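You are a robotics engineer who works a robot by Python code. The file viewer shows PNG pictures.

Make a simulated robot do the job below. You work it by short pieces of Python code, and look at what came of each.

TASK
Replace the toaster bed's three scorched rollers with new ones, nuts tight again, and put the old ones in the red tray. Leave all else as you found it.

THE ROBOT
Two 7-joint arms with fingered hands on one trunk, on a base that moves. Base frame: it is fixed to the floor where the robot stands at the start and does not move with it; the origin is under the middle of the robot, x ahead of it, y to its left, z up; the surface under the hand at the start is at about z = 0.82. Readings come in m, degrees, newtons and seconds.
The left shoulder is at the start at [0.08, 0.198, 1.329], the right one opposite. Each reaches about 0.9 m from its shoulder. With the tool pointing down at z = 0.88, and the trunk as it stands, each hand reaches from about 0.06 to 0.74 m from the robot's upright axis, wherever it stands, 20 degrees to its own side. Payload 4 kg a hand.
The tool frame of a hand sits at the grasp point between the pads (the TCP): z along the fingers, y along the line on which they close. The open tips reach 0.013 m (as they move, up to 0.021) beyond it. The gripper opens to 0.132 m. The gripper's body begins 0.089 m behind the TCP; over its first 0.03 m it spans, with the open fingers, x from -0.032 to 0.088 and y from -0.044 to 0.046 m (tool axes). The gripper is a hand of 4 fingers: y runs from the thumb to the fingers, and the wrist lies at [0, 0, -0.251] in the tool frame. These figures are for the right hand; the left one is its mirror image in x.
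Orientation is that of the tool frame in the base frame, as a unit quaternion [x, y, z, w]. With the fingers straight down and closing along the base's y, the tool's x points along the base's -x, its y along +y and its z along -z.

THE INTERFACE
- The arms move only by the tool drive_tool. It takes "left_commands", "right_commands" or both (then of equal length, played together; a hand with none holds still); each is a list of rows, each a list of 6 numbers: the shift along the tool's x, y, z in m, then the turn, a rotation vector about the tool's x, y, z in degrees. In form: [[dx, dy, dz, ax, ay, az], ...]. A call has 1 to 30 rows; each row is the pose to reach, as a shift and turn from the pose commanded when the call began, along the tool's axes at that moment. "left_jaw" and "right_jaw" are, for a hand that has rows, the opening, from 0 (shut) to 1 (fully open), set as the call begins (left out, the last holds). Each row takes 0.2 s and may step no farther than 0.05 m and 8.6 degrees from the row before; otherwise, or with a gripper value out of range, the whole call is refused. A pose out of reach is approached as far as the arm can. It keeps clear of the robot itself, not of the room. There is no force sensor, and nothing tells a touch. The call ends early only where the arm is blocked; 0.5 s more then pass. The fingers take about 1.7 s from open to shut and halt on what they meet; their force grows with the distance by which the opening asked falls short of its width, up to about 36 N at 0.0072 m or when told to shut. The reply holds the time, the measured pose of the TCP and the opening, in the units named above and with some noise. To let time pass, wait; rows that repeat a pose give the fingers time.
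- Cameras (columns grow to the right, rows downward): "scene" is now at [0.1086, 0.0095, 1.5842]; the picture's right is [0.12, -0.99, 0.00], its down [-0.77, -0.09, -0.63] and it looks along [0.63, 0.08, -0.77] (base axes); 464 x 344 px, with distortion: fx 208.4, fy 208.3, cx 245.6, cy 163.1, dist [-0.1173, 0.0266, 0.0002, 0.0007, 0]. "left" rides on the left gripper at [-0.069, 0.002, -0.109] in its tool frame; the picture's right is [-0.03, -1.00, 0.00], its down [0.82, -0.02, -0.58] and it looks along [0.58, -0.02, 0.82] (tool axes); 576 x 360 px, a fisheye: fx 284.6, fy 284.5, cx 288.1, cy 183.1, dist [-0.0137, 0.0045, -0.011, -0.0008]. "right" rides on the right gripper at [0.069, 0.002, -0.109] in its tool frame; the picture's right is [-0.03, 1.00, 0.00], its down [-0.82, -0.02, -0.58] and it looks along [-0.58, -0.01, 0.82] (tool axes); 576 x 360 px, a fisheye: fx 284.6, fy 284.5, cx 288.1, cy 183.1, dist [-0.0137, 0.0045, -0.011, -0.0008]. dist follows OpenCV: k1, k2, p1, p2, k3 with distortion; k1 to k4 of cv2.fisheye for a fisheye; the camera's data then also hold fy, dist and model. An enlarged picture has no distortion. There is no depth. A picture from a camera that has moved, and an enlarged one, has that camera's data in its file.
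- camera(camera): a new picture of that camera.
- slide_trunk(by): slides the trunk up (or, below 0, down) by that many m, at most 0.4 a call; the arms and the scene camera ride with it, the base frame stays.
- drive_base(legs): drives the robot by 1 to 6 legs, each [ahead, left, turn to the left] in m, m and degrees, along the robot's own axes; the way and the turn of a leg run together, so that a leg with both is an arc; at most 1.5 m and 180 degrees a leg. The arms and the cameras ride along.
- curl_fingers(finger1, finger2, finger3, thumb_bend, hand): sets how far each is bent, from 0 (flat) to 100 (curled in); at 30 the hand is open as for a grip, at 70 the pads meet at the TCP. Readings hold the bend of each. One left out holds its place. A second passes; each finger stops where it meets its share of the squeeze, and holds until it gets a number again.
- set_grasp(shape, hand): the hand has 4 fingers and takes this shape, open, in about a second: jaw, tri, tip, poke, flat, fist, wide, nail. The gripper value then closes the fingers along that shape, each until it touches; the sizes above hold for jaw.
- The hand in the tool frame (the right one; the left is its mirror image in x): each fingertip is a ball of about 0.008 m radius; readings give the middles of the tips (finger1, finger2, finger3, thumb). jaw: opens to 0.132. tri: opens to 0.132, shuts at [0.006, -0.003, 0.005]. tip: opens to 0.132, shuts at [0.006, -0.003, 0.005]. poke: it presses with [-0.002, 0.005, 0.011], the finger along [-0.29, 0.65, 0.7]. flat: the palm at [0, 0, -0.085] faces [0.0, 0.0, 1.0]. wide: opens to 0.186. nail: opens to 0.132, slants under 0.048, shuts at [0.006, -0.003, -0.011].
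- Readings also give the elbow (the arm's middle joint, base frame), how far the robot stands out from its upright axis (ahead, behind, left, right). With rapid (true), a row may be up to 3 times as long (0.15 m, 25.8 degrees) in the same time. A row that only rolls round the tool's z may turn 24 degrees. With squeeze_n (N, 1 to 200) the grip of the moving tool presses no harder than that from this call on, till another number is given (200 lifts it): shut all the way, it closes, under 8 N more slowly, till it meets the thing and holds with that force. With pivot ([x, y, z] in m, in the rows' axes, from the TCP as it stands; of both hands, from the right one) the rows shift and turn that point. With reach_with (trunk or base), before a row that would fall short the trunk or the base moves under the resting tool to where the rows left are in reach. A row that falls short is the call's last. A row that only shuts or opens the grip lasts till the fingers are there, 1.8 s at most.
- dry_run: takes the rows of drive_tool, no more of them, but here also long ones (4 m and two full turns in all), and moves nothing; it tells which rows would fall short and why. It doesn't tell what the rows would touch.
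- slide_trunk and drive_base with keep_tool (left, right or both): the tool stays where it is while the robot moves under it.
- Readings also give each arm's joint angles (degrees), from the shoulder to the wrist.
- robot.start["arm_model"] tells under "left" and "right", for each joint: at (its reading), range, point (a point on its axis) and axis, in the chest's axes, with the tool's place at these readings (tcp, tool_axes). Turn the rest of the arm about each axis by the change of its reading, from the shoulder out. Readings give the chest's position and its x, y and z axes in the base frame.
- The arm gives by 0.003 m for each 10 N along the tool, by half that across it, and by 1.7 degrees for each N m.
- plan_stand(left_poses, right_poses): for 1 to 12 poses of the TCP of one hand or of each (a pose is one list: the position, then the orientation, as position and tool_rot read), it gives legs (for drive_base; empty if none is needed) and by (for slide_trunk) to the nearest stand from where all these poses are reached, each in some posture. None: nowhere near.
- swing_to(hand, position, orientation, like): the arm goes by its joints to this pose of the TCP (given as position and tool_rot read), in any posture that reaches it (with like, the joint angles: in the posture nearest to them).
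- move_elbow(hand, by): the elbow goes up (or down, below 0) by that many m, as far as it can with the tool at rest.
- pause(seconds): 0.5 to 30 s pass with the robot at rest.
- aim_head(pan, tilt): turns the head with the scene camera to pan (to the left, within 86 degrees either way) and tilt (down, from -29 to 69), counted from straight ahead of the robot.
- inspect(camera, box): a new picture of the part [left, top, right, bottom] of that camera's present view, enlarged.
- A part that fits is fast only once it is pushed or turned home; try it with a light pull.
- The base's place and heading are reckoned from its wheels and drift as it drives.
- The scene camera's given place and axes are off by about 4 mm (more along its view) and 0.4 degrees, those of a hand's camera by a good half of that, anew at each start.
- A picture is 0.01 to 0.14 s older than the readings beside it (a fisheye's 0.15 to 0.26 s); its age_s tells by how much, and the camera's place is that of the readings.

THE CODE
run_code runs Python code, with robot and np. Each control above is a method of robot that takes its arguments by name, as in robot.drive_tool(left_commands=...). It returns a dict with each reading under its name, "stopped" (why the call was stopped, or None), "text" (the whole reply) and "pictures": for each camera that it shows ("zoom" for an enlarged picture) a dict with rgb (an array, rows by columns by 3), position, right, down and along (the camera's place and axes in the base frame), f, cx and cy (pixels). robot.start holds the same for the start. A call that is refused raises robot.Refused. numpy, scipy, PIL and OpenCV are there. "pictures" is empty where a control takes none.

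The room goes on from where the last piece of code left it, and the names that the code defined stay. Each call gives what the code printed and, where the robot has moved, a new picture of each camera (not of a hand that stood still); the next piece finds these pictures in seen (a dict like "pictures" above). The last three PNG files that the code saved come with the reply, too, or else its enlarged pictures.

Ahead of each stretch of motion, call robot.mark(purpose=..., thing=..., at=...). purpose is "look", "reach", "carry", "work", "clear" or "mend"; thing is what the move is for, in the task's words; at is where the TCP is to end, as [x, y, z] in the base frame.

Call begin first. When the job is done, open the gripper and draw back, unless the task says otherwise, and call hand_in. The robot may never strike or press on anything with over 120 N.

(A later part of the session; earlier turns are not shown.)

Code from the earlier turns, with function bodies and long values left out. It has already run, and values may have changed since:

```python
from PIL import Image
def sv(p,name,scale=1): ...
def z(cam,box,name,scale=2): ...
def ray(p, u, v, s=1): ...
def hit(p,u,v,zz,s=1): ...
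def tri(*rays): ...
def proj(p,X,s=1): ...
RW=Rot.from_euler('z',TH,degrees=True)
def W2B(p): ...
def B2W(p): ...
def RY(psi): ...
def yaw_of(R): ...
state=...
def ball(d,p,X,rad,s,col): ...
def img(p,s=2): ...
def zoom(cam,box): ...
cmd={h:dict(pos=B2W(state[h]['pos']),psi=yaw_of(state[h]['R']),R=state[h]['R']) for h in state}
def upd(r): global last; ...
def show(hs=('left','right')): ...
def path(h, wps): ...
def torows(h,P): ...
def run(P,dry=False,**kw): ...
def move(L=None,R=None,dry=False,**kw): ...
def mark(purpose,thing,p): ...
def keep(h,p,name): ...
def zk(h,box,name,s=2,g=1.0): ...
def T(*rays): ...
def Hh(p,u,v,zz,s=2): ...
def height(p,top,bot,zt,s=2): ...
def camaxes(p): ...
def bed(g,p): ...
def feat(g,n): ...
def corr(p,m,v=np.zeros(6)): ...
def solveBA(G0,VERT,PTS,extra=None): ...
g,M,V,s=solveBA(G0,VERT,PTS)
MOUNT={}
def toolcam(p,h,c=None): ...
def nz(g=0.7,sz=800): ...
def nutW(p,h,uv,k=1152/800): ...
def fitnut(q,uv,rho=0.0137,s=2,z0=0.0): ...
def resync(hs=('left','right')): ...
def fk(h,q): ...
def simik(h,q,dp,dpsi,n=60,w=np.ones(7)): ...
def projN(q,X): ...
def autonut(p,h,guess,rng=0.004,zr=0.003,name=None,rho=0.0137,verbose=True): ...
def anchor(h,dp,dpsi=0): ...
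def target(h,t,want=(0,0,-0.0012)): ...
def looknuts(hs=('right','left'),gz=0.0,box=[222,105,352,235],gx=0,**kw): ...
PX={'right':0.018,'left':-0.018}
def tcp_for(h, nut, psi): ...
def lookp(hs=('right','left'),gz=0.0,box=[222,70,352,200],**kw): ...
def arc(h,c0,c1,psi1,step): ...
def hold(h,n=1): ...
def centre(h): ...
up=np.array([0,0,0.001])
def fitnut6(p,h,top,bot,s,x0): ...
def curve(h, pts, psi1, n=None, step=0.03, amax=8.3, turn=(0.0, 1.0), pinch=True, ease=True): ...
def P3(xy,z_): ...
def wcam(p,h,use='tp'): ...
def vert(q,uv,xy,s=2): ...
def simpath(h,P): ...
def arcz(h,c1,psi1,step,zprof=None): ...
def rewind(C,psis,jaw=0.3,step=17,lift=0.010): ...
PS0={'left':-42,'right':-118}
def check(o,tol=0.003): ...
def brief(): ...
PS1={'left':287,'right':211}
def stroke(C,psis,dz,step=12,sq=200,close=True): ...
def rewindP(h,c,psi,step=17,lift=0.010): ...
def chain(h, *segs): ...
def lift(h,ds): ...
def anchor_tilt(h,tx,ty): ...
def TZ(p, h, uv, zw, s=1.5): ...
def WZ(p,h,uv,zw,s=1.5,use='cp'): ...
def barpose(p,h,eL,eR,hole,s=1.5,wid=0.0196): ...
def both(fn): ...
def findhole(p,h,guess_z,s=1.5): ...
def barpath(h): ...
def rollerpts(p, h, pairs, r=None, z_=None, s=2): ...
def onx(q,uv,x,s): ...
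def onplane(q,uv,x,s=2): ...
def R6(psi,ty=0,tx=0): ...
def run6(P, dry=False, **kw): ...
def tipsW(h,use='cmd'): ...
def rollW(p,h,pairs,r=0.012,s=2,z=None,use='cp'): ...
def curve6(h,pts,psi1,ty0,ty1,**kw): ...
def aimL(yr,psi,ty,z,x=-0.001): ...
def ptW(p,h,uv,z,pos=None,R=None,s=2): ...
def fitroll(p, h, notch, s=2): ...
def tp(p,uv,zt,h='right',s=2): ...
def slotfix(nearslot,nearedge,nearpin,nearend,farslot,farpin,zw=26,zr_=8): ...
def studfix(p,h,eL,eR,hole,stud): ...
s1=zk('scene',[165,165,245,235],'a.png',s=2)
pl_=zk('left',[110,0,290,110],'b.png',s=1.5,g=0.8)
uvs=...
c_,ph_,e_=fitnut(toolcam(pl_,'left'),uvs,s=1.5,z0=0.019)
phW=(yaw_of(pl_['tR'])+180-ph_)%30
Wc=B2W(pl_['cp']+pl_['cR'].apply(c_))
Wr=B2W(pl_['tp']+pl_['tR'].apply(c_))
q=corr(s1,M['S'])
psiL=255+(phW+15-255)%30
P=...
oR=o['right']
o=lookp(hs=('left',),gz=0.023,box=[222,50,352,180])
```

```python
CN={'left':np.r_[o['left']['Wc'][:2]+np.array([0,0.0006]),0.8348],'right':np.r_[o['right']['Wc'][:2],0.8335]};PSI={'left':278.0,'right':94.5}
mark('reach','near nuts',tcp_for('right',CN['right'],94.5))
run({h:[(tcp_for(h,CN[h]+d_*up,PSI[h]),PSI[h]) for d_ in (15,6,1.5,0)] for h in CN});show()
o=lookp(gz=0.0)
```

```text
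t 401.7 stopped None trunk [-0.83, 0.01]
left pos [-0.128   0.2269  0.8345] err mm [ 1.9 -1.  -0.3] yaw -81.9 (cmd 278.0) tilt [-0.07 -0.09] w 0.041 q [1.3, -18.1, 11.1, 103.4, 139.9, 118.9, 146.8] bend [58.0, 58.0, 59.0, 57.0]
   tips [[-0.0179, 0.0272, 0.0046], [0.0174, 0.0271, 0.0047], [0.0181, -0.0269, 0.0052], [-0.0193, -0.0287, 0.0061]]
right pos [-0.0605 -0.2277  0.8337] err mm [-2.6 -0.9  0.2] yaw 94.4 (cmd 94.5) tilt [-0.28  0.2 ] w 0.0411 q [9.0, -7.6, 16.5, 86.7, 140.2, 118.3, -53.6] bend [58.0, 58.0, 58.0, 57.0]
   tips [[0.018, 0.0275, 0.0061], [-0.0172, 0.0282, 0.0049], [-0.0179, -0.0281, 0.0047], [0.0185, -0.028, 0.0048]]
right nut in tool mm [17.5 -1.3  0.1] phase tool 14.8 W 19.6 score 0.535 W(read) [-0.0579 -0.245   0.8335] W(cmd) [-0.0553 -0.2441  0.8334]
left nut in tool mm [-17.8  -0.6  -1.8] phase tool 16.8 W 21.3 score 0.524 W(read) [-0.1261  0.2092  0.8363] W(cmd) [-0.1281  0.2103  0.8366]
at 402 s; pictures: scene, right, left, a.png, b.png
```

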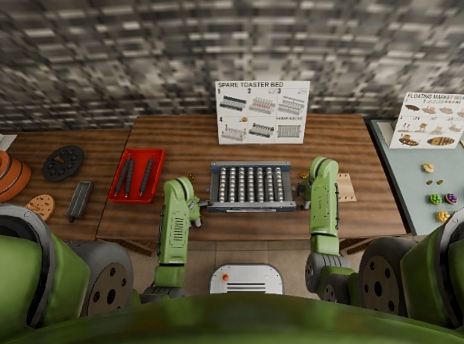

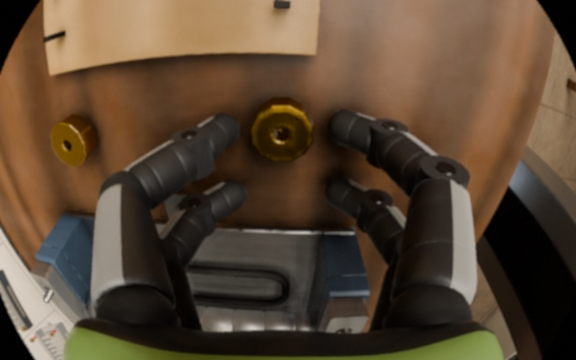

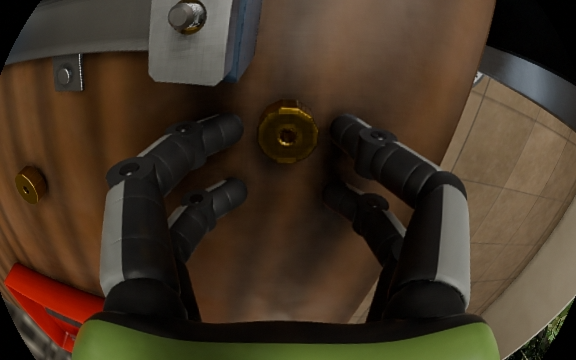

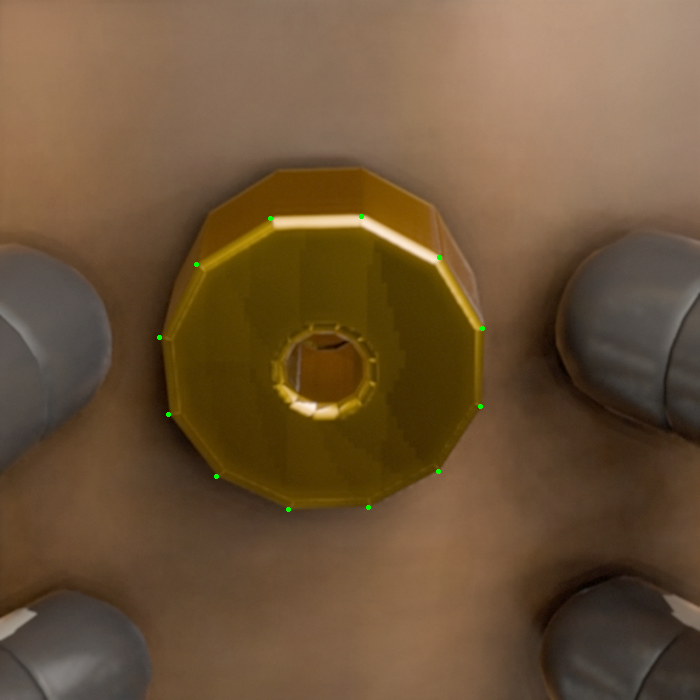

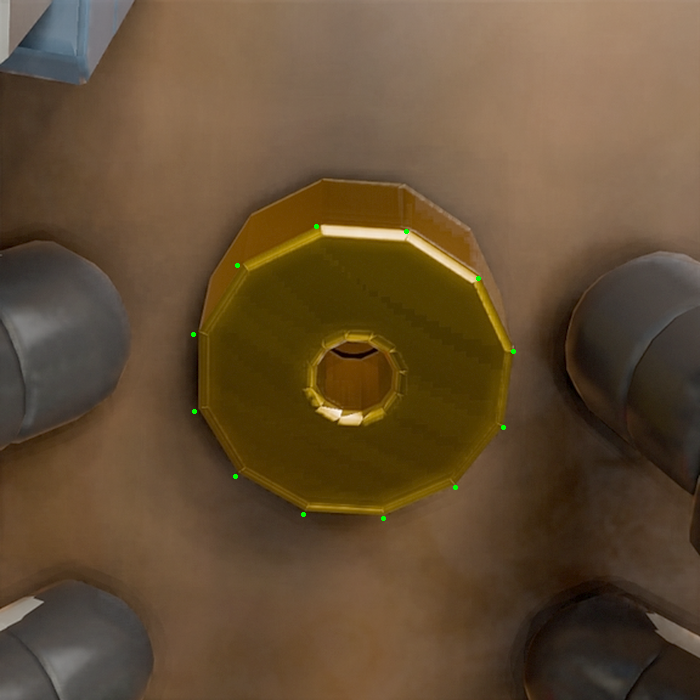

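```python
run({h:hold(h) for h in CN},left_jaw=0,right_jaw=0,squeeze_n=24);show()
mark('carry','near nuts',tcp_for('right',[-0.0955,-0.1555,0.901],211))
run({h:lift(h,(3,8,15)) for h in CN})
o=lookp(gz=0.0);print({h:state[h]['w'] for h in CN})
```

```text
t 403.8 stopped None trunk [-0.83, 0.01]
left pos [-0.1284  0.227   0.8343] err mm [ 1.6 -1.  -0.5] yaw -81.9 (cmd 278.0) tilt [-0.04 -0.25] w 0.0206 q [1.3, -18.1, 11.0, 103.4, 139.9, 118.9, 146.8] bend [62.0, 70.0, 70.0, 60.0]
   tips [[-0.0176, 0.021, 0.0044], [0.0176, 0.0082, 0.0052], [0.0175, -0.0065, 0.0048], [-0.0188, -0.0227, 0.0048]]
right pos [-0.061 -0.226  0.835] err mm [-3.1  0.7  1.5] yaw 94.4 (cmd 94.5) tilt [-0.28  0.2 ] w 0.0189 q [9.1, -7.8, 16.6, 86.9, 140.2, 118.3, -53.7] bend [62.0, 71.0, 70.0, 60.0]
   tips [[0.0183, 0.0217, 0.0053], [-0.0181, 0.0055, 0.0063], [-0.0179, -0.0086, 0.0056], [0.0187, -0.0232, 0.0052]]
right nut in tool mm [17.6 -1.8 -1.3] phase tool 15.4 W 19.0 score 0.466 W(read) [-0.0571 -0.2441  0.8518] W(cmd) [-0.0548 -0.2442  0.8498]
left nut in tool mm [-16.5  -1.4  -1.2] phase tool 17.5 W 20.6 score 0.548 W(read) [-0.1286  0.2086  0.8499] W(cmd) [-0.129   0.2114  0.851 ]
{'left': 0.0188, 'right': 0.0162}
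at 405 s; pictures: scene, right, left, a.png, b.png
```

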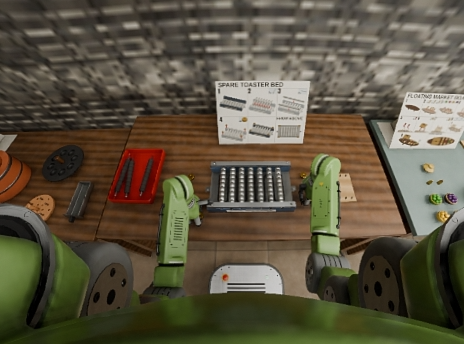

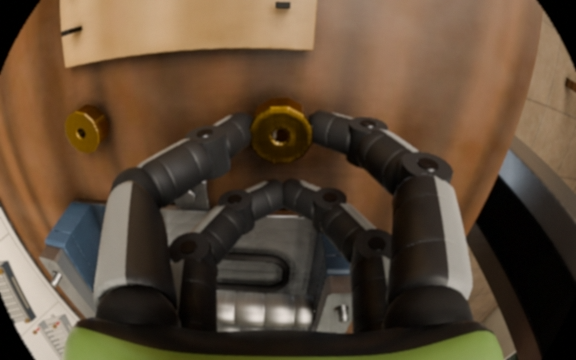

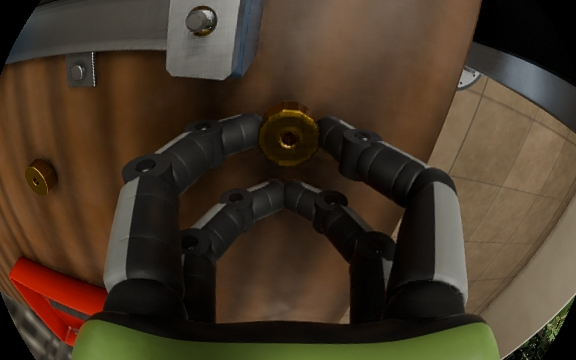

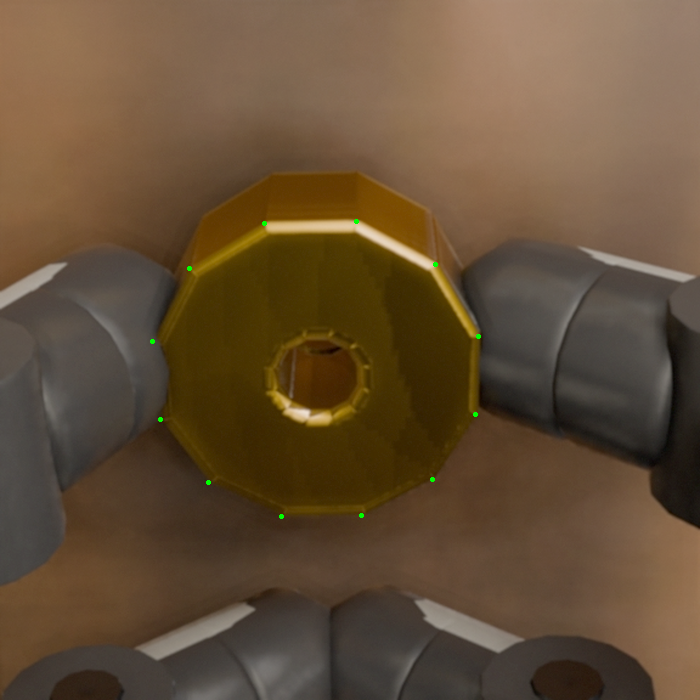

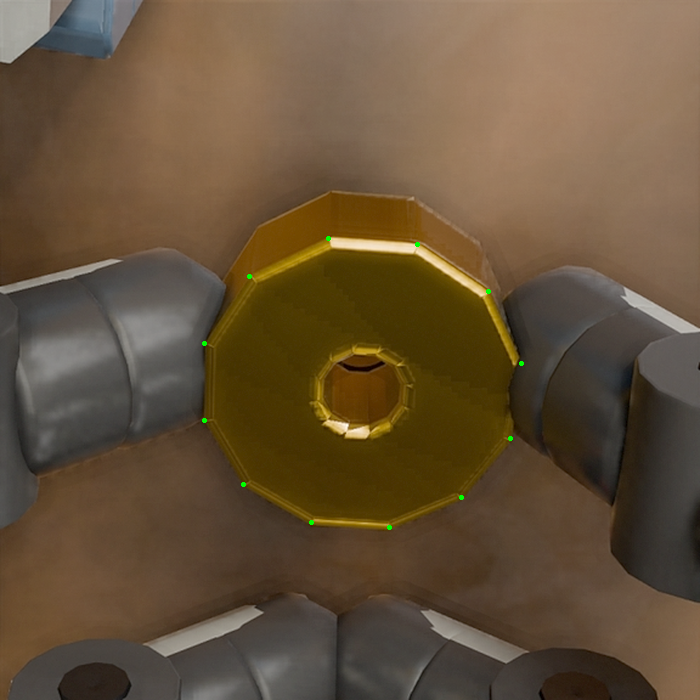

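```python
PXY={'right':np.array([0.018,0.0]),'left':np.array([-0.018,0.0])}
def centre(h): return cmd[h]['pos']+(RW.inv()*RY(cmd[h]['psi'])).apply([*PXY[h],0])
def tcp_for(h,nut,psi): return np.array(nut,float)-(RW.inv()*RY(psi)).apply([*PXY[h],0])
for h in CN: PXY[h]=o[h]['t'][:2].copy()
ST={'right':np.array([-0.0950,-0.1555]),'left':np.array([-0.0970,0.160])}
P={}
for h in CN:
    c=centre(h);P[h]=curve(h,[[c[0],c[1],0.92],[*(c[:2]*0.4+ST[h]*0.6),0.94],[*ST[h],0.932]],PS1[h],n=15)
run(P);show()
pr_=zk('right',[222,45,352,175],'c.png',s=1.5);pl_=zk('left',[222,45,352,175],'d.png',s=1.5,g=0.7)
im=Image.new('RGB',(1728,864));im.paste(Image.open('c.png'),(0,0));im.paste(Image.open('d.png'),(864,0))
o=lookp(gz=0.0);im.save('c.png')
```

```text
t 408.9 stopped None trunk [-0.83, 0.01]
left pos [-0.1007  0.1732  0.9307] err mm [-0.2 -3.  -1.3] yaw -72.8 (cmd 287.0) tilt [ 0.1  -0.06] w 0.0188 q [-9.1, -16.1, 21.9, 106.8, 120.1, 147.7, 146.7] bend [65.0, 72.0, 72.0, 61.0]
   tips [[-0.0177, 0.0173, 0.0035], [0.0184, 0.0037, 0.0042], [0.0183, -0.0045, 0.0051], [-0.019, -0.0186, 0.0038]]
right pos [-0.1116 -0.1667  0.9313] err mm [-2.3 -0.6 -0.7] yaw -149.1 (cmd 211.0) tilt [-0.23  0.28] w 0.0162 q [-1.0, -33.3, 49.0, 91.0, 129.2, 136.0, -171.3] bend [65.0, 72.0, 71.0, 62.0]
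   tips [[0.0187, 0.0171, 0.0043], [-0.0173, 0.0028, 0.0036], [-0.0182, -0.0054, 0.0038], [0.0188, -0.0197, 0.0038]]
right nut in tool mm [17.8 -1.6 -1.2] phase tool 15.3 W 15.7 score 0.617 W(read) [-0.0971 -0.1562  0.9325] W(cmd) [-0.0948 -0.1556  0.9332]
left nut in tool mm [-16.9  -1.4  -1.5] phase tool 16.0 W 1.2 score 0.597 W(read) [-0.0971  0.1567  0.9322] W(cmd) [-0.0969  0.1596  0.9335]
at 409 s; pictures: scene, right, left, a.png, b.png, c.png
```

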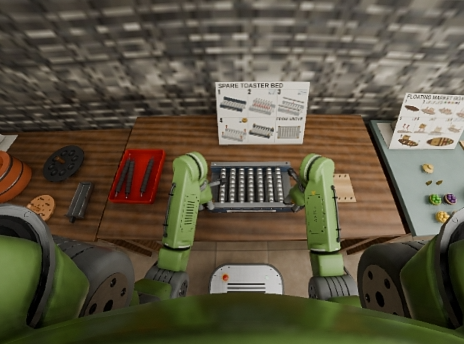

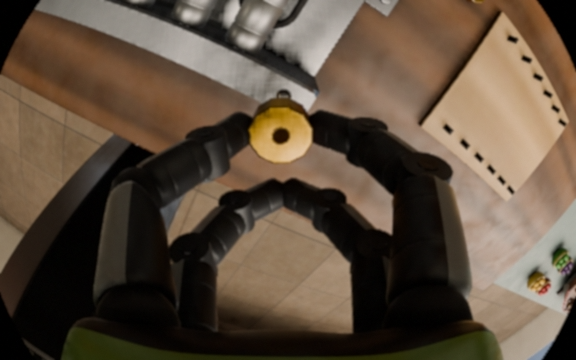

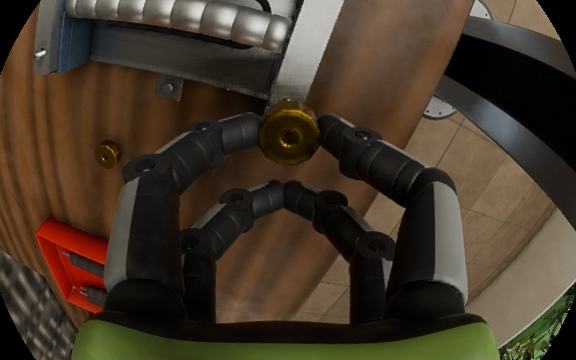

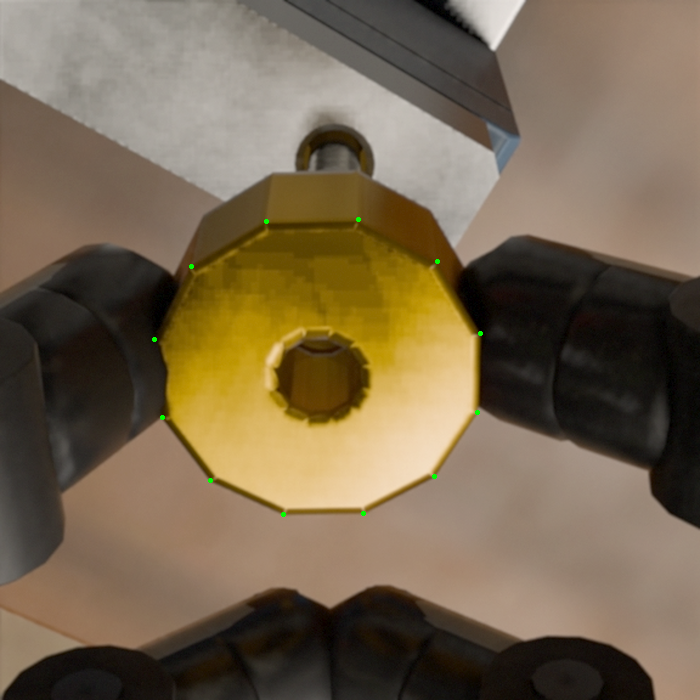

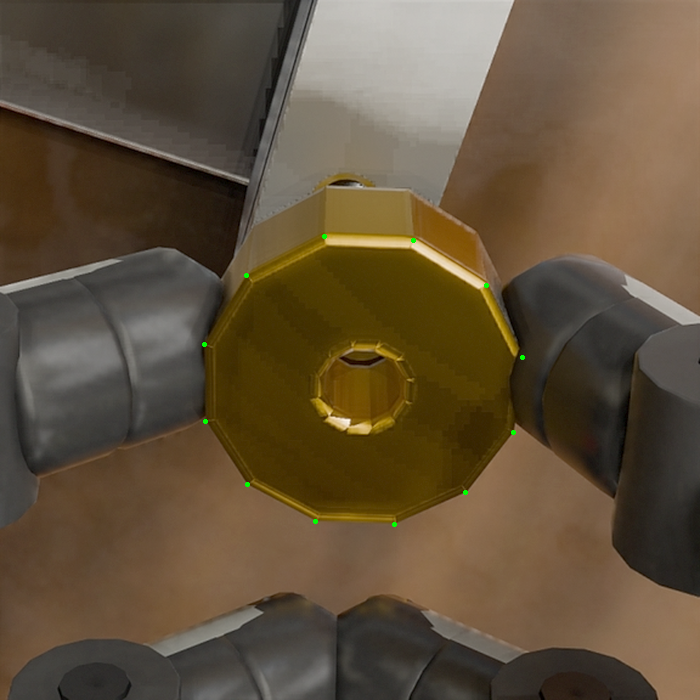

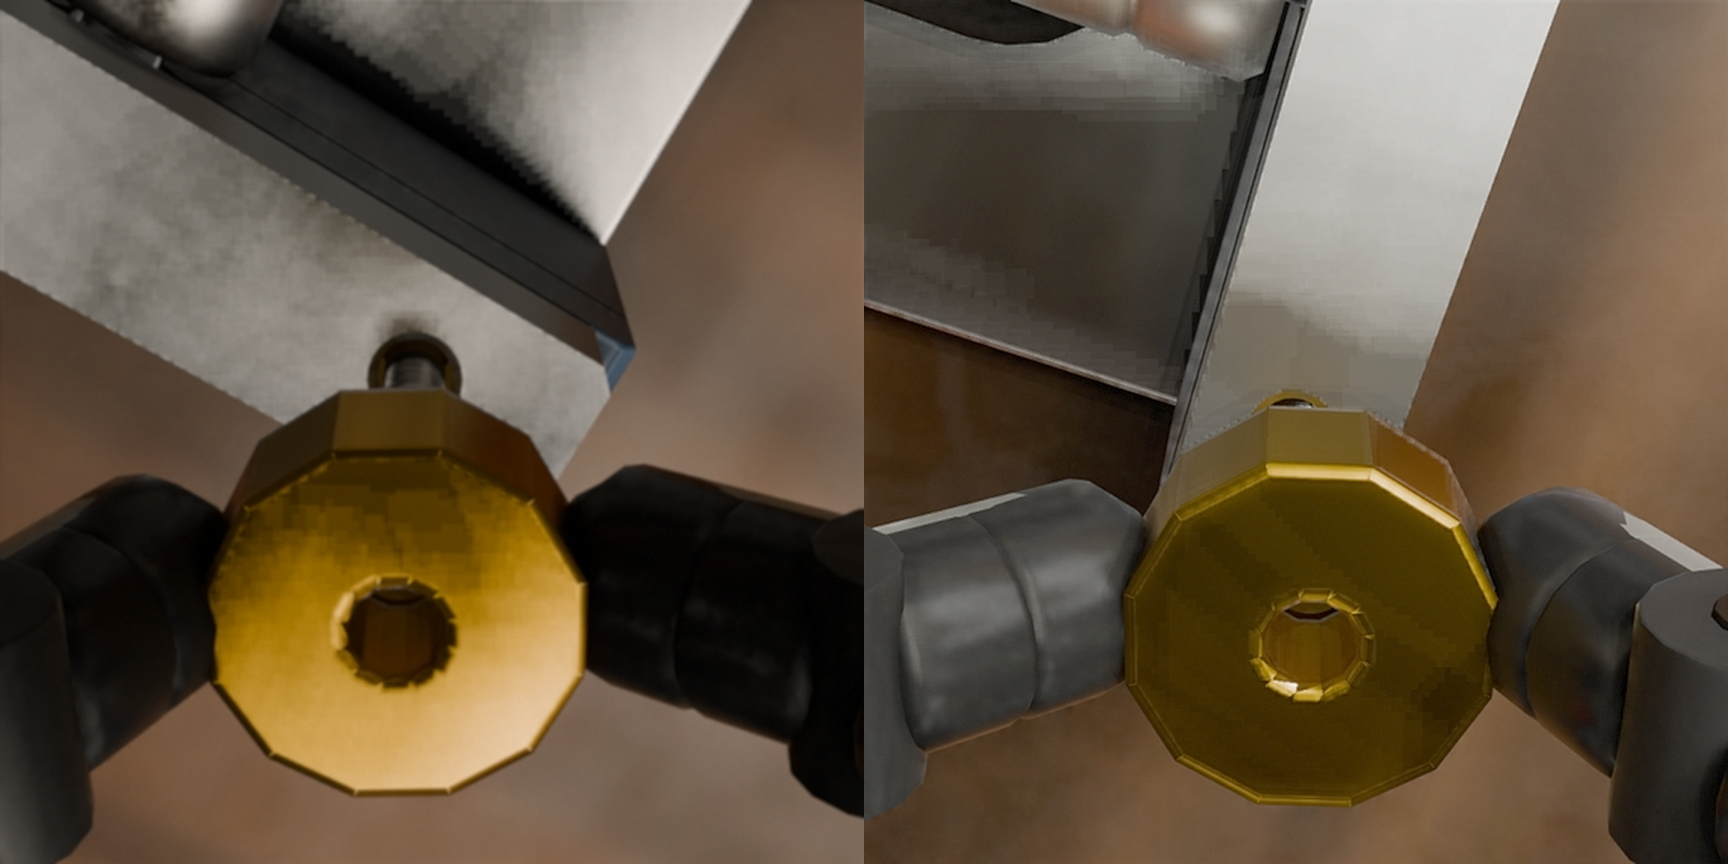

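```python
D={}
for h,p,uv in (('right',pr_,(416,379)),('left',pl_,(428,440))):
    S_=TZ(p,h,uv,0.880)/1000;t=o[h]['t'].copy()
    oc=MOUNT[h]['t'];t=oc+(t-oc)*(-0.0003-oc[2])/(t[2]-oc[2])
    d=(RW.inv()*cmd[h]['R']).apply([S_[0]-t[0],S_[1]-t[1],0]);D[h]=d;print(h,'hole tool',S_*1000,'nut',np.round(t*1000,1),'shift W',np.round(d*1000,1),'stud W read',B2W(p['tp']+p['tR'].apply(S_)))
```

```text
right hole tool [18.7 -0.7 51.3] nut [17.3 -1.6 -0.3] shift W [ 1.6 -0.1  0. ] stud W read [-0.0961 -0.1563  0.88  ]
left hole tool [-13.4   0.   50.7] nut [-16.3  -1.5  -0.3] shift W [0.5 3.2 0. ] stud W read [-0.0967  0.1604  0.88  ]
at 409 s; pictures: none, as the robot has not moved
```

```python
ref={'right':pr_,'left':pl_}
PXY={'right':np.array([0.0173,-0.0016]),'left':np.array([-0.0164,-0.0015])}
C={h:centre(h)+D[h] for h in D}
run({h:[(tcp_for(h,np.r_[C[h][:2],z_],PS1[h]),PS1[h]) for z_ in (0.926,0.917,0.910,0.907)] for h in C});show()
for h in C: print(h,'nut W read',B2W(state[h]['pos']+state[h]['R'].apply([*PXY[h],0])))
pr_=zk('right',[208,45,368,205],'a.png',s=1.5);pl_=zk('left',[208,45,368,205],'b.png',s=1.5,g=0.7)
```

```text
t 410.2 stopped None trunk [-0.83, 0.01]
left pos [-0.099   0.1779  0.9066] err mm [ 1.  -1.5 -0.4] yaw -72.8 (cmd 287.0) tilt [ 0.1  -0.06] w 0.0188 q [-8.2, -14.2, 16.6, 106.2, 126.5, 139.3, 152.3] bend [65.0, 72.0, 72.0, 61.0]
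   tips [[-0.0177, 0.0173, 0.0035], [0.0184, 0.0037, 0.0042], [0.0183, -0.0045, 0.0051], [-0.019, -0.0186, 0.0038]]
right pos [-0.1091 -0.1666  0.9077] err mm [-1.5 -0.4  0.7] yaw -149.2 (cmd 211.0) tilt [-0.23  0.28] w 0.0162 q [-1.2, -31.0, 44.5, 90.1, 133.0, 130.4, -167.2] bend [65.0, 72.0, 71.0, 62.0]
   tips [[0.0187, 0.0171, 0.0043], [-0.0173, 0.0028, 0.0036], [-0.0182, -0.0054, 0.0038], [0.0188, -0.0197, 0.0038]]
right nut W read [-0.0951 -0.1564  0.9077]
left nut W read [-0.0956  0.1618  0.9066]
at 410 s; pictures: scene, right, left, a.png, b.png
```

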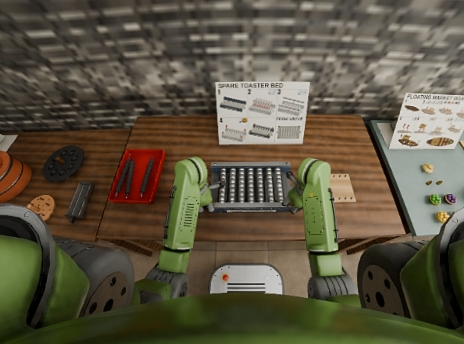

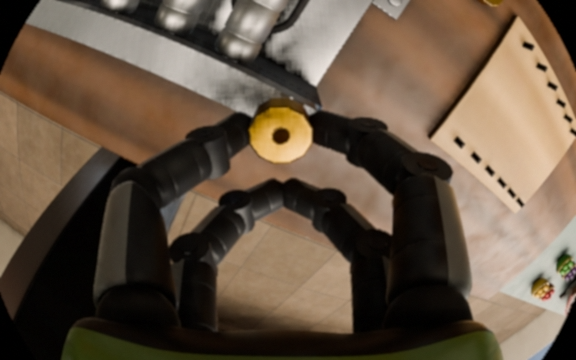

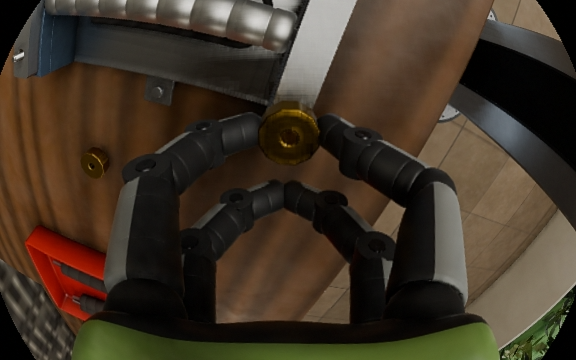

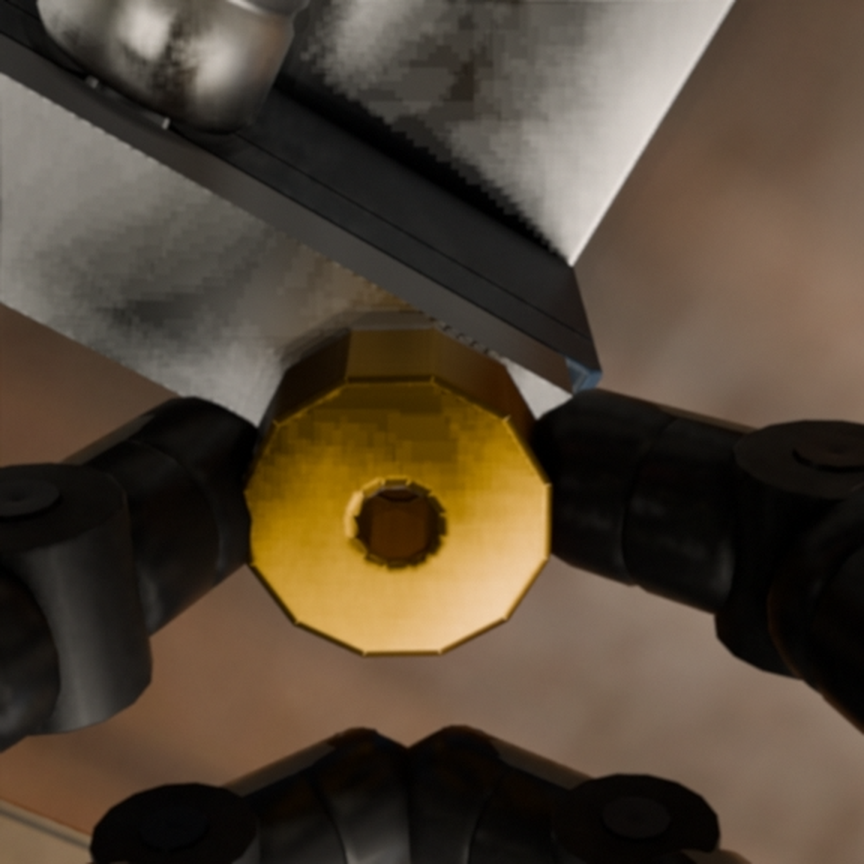

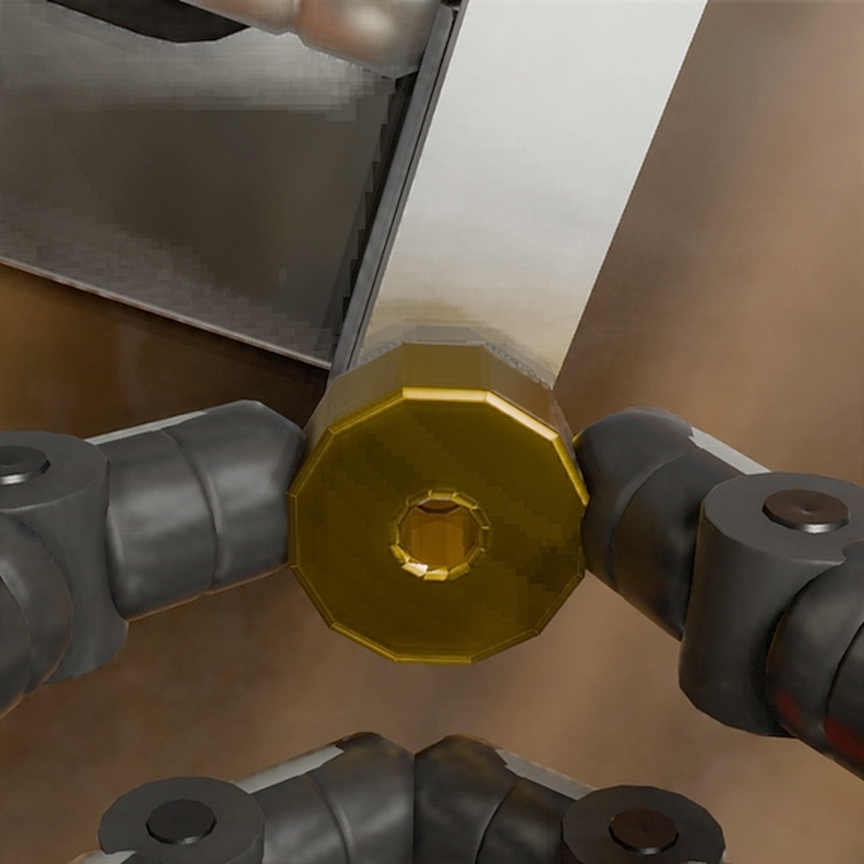

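```python
def rel(p,h,uv,z,s=1.5):
    t=TZ(p,h,uv,z,s)/1000;return (RW.inv()*p['tR']).apply(t-np.r_[PXY[h],0])[:2]*1000
def cmp_(h,pn,hole,feats):
    H=rel(ref[h],h,hole,0.880)
    for nm,a,b,z in feats:
        A_=np.mean([rel(ref[h],h,u,z) for u in a],0);B_=np.mean([rel(pn,h,u,z) for u in b],0);print(h,nm,'stud rel. nut now',np.round(H+B_-A_,1))
cmp_('right',pr_,(416,379),[('pan',[(605,246)],[(571,266)],0.826),('wall',[(635,349)],[(602,375)],0.867),('barcorner',[(597,362)],[(572,393)],0.88),('edges (x only)',[(0,270),(290,425),(100,62),(597,362)],[(0,302),(170,391),(0,72),(572,393)],0.88)])
cmp_('left',pl_,(428,440),[('pan',[(311,402)],[(331,367)],0.826),('pin',[(430,8)],[(448,8)],0.866),('edges (x only)',[(443,0),(304,470),(697,0),(541,425)],[(467,0),(350,370),(708,0),(553,390)],0.88)])
```

```text
right pan stud rel. nut now [-0.3  0.5]
right wall stud rel. nut now [-0.5 -0.1]
right barcorner stud rel. nut now [-0.2 -0.4]
right edges (x only) stud rel. nut now [-0.5  6.3]
left pan stud rel. nut now [-0.1 -1. ]
left pin stud rel. nut now [-0.4 -1.2]
left edges (x only) stud rel. nut now [-0.5 -3.4]
at 410 s; pictures: none, as the robot has not moved
```

```python
C={'right':centre('right')+np.array([-0.0004,0,0]),'left':centre('left')+np.array([-0.0003,-0.0011,0])}
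run({h:[(tcp_for(h,np.r_[C[h][:2],z_+{'right':-0.0005,'left':0.0003}[h]],PS1[h]),PS1[h]) for z_ in (0.9055,0.903,0.9005,0.8985)] for h in C});show()
for h in C: print(h,'nut W read',B2W(state[h]['pos']+state[h]['R'].apply([*PXY[h],0])))
o=lookp(gz=0.0)
```

```text
t 411.5 stopped None trunk [-0.83, 0.01]
left pos [-0.0998  0.176   0.8994] err mm [ 0.5 -2.4  0.6] yaw -72.8 (cmd 287.0) tilt [ 0.2  -0.11] w 0.0188 q [-8.5, -13.7, 15.3, 105.8, 128.4, 136.9, 154.2] bend [65.0, 72.0, 72.0, 61.0]
   tips [[-0.0177, 0.0173, 0.0035], [0.0184, 0.0037, 0.0042], [0.0183, -0.0045, 0.0051], [-0.0189, -0.02, 0.0045]]
right pos [-0.1099 -0.1665  0.9005] err mm [-1.9 -0.3  2.5] yaw -149.2 (cmd 211.0) tilt [-0.13  0.32] w 0.0163 q [-0.9, -30.3, 42.8, 89.7, 134.6, 128.1, -166.0] bend [65.0, 72.0, 71.0, 62.0]
   tips [[0.0187, 0.0171, 0.0043], [-0.0173, 0.0028, 0.0036], [-0.0182, -0.0054, 0.0038], [0.0188, -0.0197, 0.0038]]
right nut W read [-0.0958 -0.1562  0.9005]
left nut W read [-0.0964  0.1599  0.8994]
right nut in tool mm [17.9 -1.9 -1.8] phase tool 15.2 W 15.6 score 0.591 W(read) [-0.0954 -0.1557  0.9023] W(cmd) [-0.0936 -0.1554  0.8998]
left nut in tool mm [-17.2  -1.6  -2.3] phase tool 16.2 W 1.1 score 0.590 W(read) [-0.0963  0.1592  0.9017] W(cmd) [-0.0968  0.1615  0.9011]
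at 411 s; pictures: scene, right, left, a.png, b.png
```

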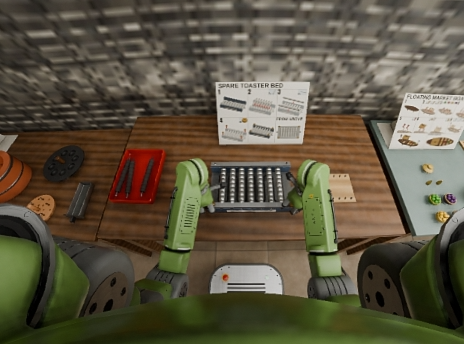

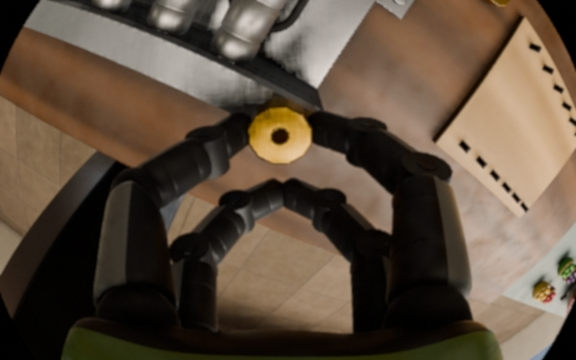

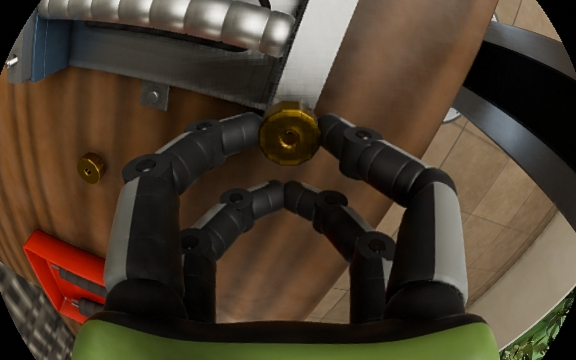

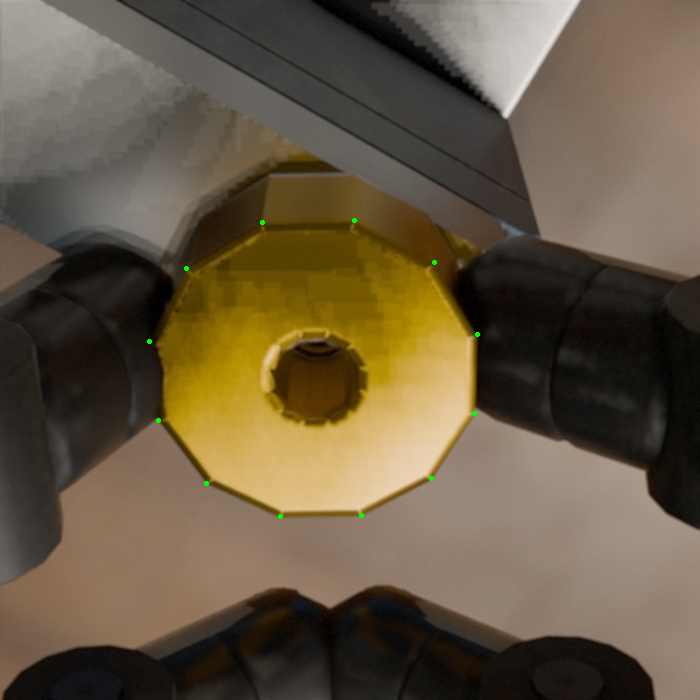

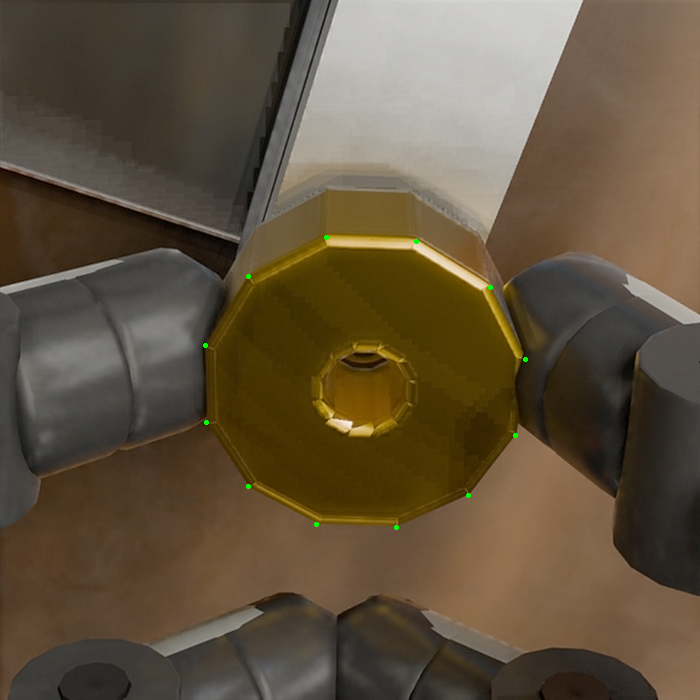

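```python
mark('work','near nuts',tcp_for('right',[-0.0945,-0.1555,0.8975],PS0['right']))
C={'right':np.array([-0.0945,-0.1557,0.8973]),'left':np.array([-0.0972,0.1608,0.8982])}
def turn(h,c1,psi1,steps):
    c0=centre(h);a0=cmd[h]['psi'];u=np.cumsum(steps)/np.sum(steps)
    return [(tcp_for(h,c0+(c1-c0)*x,a0+(psi1-a0)*x),a0+(psi1-a0)*x) for x in u]
steps=[5,8,8,9,10,11]+[12.5]*21+[10,6]
print(sum(steps),len(steps))
run({h:turn(h,C[h],PS0[h],steps) for h in C},rapid=True);show()
o=lookp(gz=0.0)
```

```text
329.5 29
t 417.8 stopped None trunk [-0.83, 0.01]
left pos [-0.1088  0.1709  0.8979] err mm [-0.4 -2.  -0.3] yaw -42.2 (cmd -42.0) tilt [-0.2 -0.3] w 0.0187 q [-9.5, -37.1, 56.6, 78.5, 138.4, 121.5, -164.0] bend [65.0, 72.0, 72.0, 62.0]
   tips [[-0.0177, 0.0173, 0.0035], [0.0184, 0.0037, 0.0042], [0.0183, -0.0045, 0.0051], [-0.0187, -0.0185, 0.0041]]
right pos [-0.1037 -0.1719  0.8989] err mm [-2.5 -0.2  1.6] yaw -118.3 (cmd -118.0) tilt [0.04 0.32] w 0.0169 q [0.0, -10.2, 6.9, 111.7, 127.1, 139.0, 154.8] bend [65.0, 72.0, 71.0, 62.0]
   tips [[0.0182, 0.0172, 0.0051], [-0.0173, 0.0028, 0.0036], [-0.0182, -0.0054, 0.0038], [0.0178, -0.0188, 0.0037]]
right nut in tool mm [16.8 -1.1 -1. ] phase tool 13.9 W 17.8 score 0.663 W(read) [-0.0967 -0.1566  0.9   ] W(cmd) [-0.0943 -0.1563  0.8983]
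left nut in tool mm [-16.7  -1.4  -2.3] phase tool 14.3 W 3.5 score 0.587 W(read) [-0.0974  0.1587  0.9002] W(cmd) [-0.0969  0.1607  0.9005]
at 418 s; pictures: scene, right, left, a.png, b.png
```

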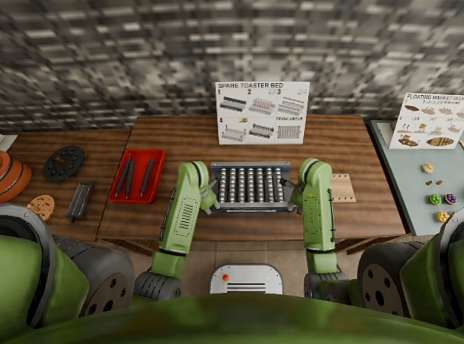

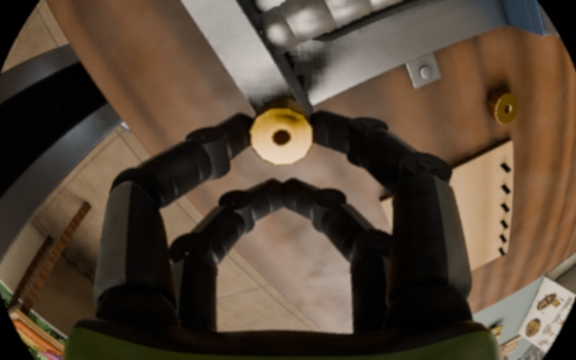

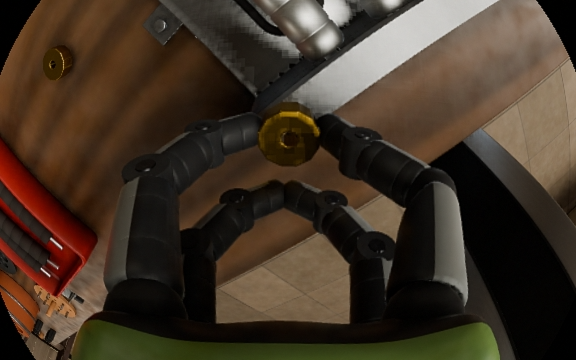

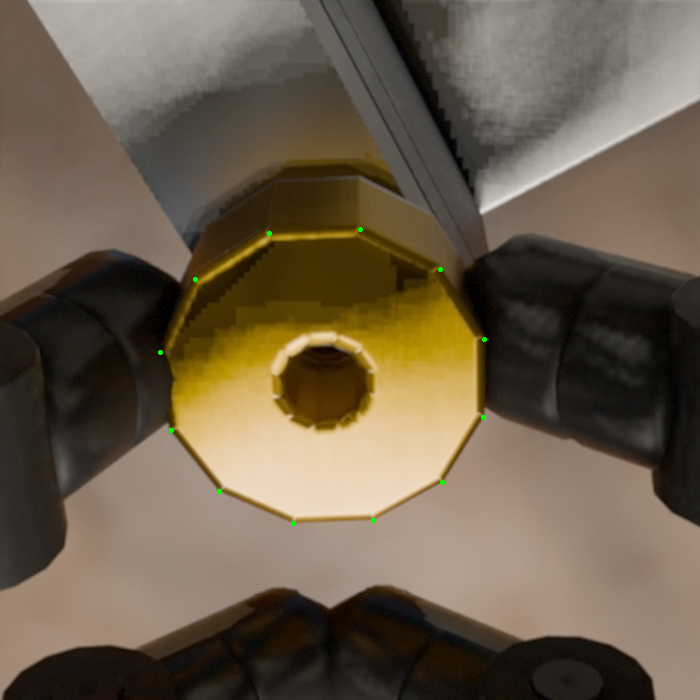

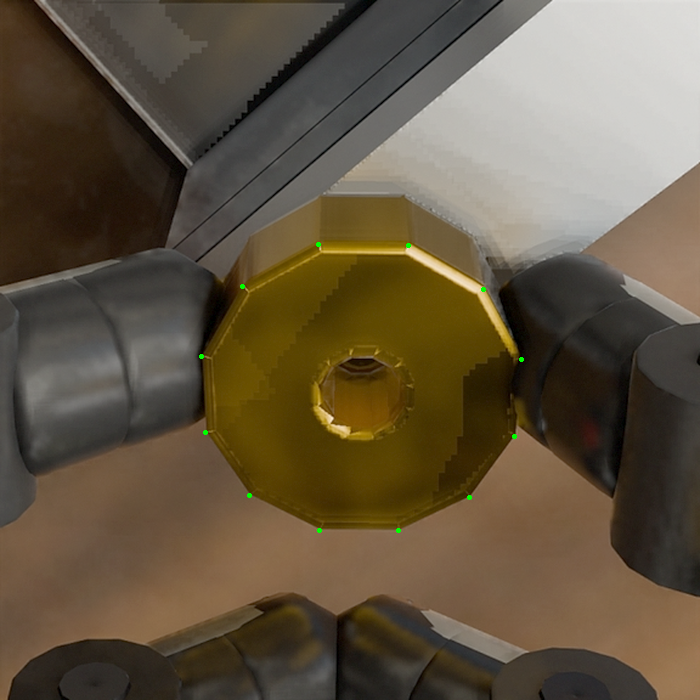

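```python
PXY={'right':np.array([0.018,-0.0005]),'left':np.array([-0.018,-0.0005])}
C1={'right':np.array([-0.0938,-0.1557,0.8975]),'left':np.array([-0.0970,0.1618,0.8992])}
C0_={'right':np.array([-0.0945,-0.1560,0.8967]),'left':np.array([-0.0970,0.1607,0.8983])}
rewind(C1,PS1);show()
o=lookp(gz=0.0)
```

```text
t 423.3 stopped None trunk [-0.83, 0.01]
left pos [-0.1013  0.1778  0.8973] err mm [ 0.4 -1.3 -1.9] yaw -72.8 (cmd 287.0) tilt [ 0.1  -0.06] w 0.0401 q [-8.3, -13.4, 13.8, 107.2, 128.2, 137.1, 154.0] bend [58.0, 58.0, 58.0, 58.0]
   tips [[-0.0178, 0.0278, 0.0048], [0.0184, 0.028, 0.0044], [0.0184, -0.027, 0.0054], [-0.0178, -0.0281, 0.0053]]
right pos [-0.1125 -0.1658  0.8985] err mm [-3.5 -0.4  1. ] yaw -148.8 (cmd 211.0) tilt [-0.19  0.17] w 0.0401 q [-1.3, -34.0, 48.3, 86.4, 136.1, 125.4, -164.1] bend [58.0, 58.0, 58.0, 57.0]
   tips [[0.0175, 0.0278, 0.006], [-0.0185, 0.028, 0.0043], [-0.018, -0.0275, 0.0044], [0.0178, -0.0284, 0.0047]]
right nut in tool mm [18.4  0.1 -0.8] phase tool 12.9 W 18.3 score 0.645 W(read) [-0.0967 -0.1563  0.8993] W(cmd) [-0.0932 -0.156   0.8983]
left nut in tool mm [-18.6  -0.6  -1. ] phase tool 13.6 W 3.6 score 0.583 W(read) [-0.0964  0.1598  0.8984] W(cmd) [-0.0969  0.1612  0.9002]
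at 423 s; pictures: scene, right, left, a.png, b.png
```

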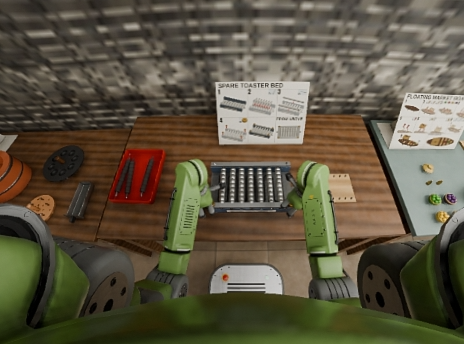

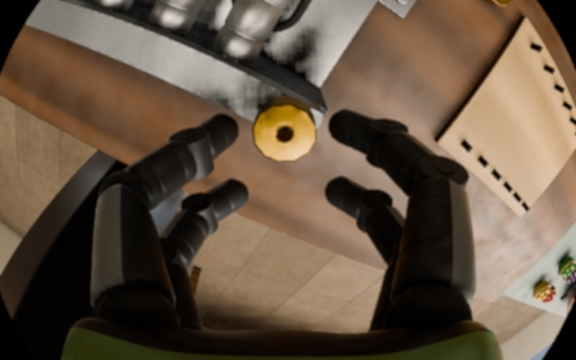

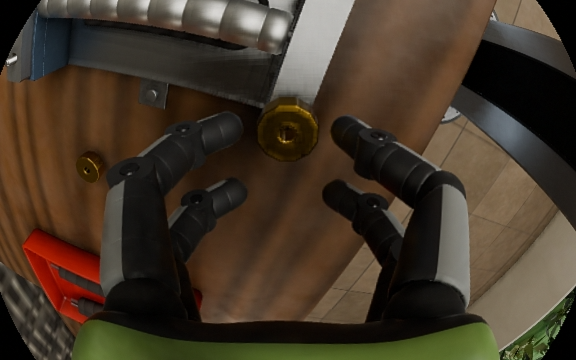

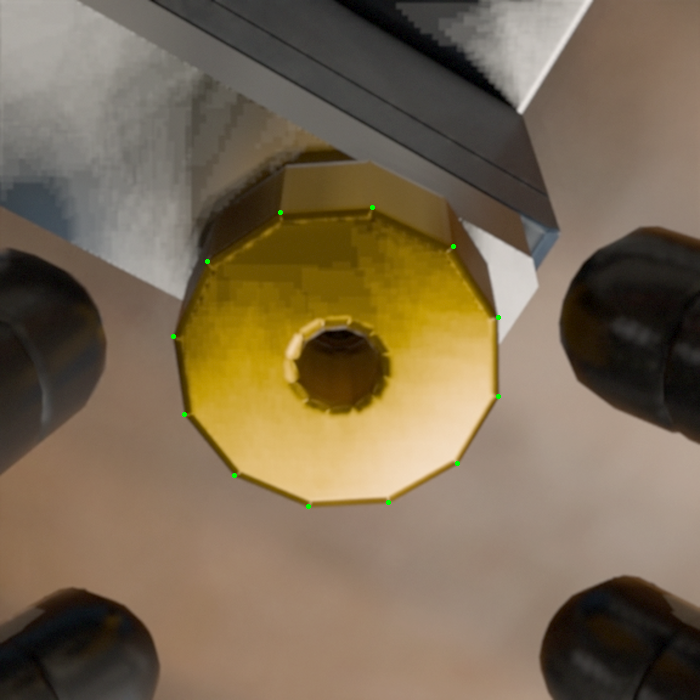

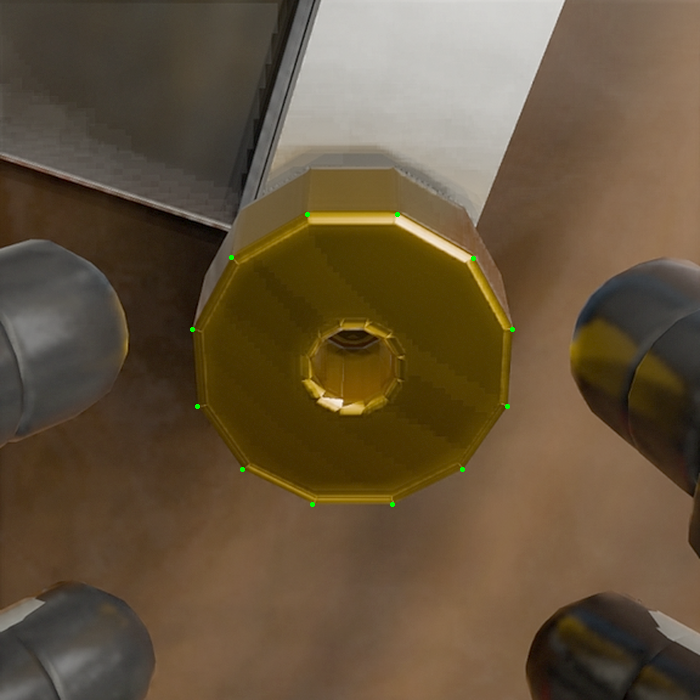

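```python
def flat(h,ph,near):
    return near-((near-(ph+15))%30) if (near-(ph+15))%30<28 else near
def tight_stroke(Cend,ang,sq=30,hs=('right','left')):
    n=int(np.ceil((ang-22)/12.7));steps=[7]+[(ang-22)/n]*n+[10,5]
    P={h:hold(h)+turn(h,Cend[h],cmd[h]['psi']-ang,steps) for h in hs}
    run(P,rapid=True,squeeze_n=sq,**{h+'_jaw':0 for h in hs})
def safe(o):
    for h in o:
        t=o[h]['t']
        if abs(t[0]-PX[h])>0.003 or abs(t[1])>0.003 or abs(t[2])>0.0045: raise RuntimeError('nut off in '+h)
C0_['left'][2]=0.8985
tight_stroke(C0_,322);brief();o=lookp(gz=0.0);safe(o)
print({h:flat(h,o[h]['ph'],PS1[h]) for h in o})
```

```text
t 429.9 {'left': ([-1.3, -0.2, -1.0], 0.8975), 'right': ([-3.8, -0.7, 1.1], 0.8978)}
right nut in tool mm [17.9  0.7 -1.9] phase tool 11.0 W 27.8 score 0.658 W(read) [-0.0971 -0.1572  0.8997] W(cmd) [-0.0934 -0.1565  0.8986]
left nut in tool mm [-18.4   0.4  -2.9] phase tool 10.8 W 14.3 score 0.604 W(read) [-0.0974  0.161   0.9003] W(cmd) [-0.0962  0.1611  0.9014]
{'right': np.float64(192.80365479454787), 'left': np.float64(269.32558160812096)}
at 430 s; pictures: scene, right, left, a.png, b.png
```

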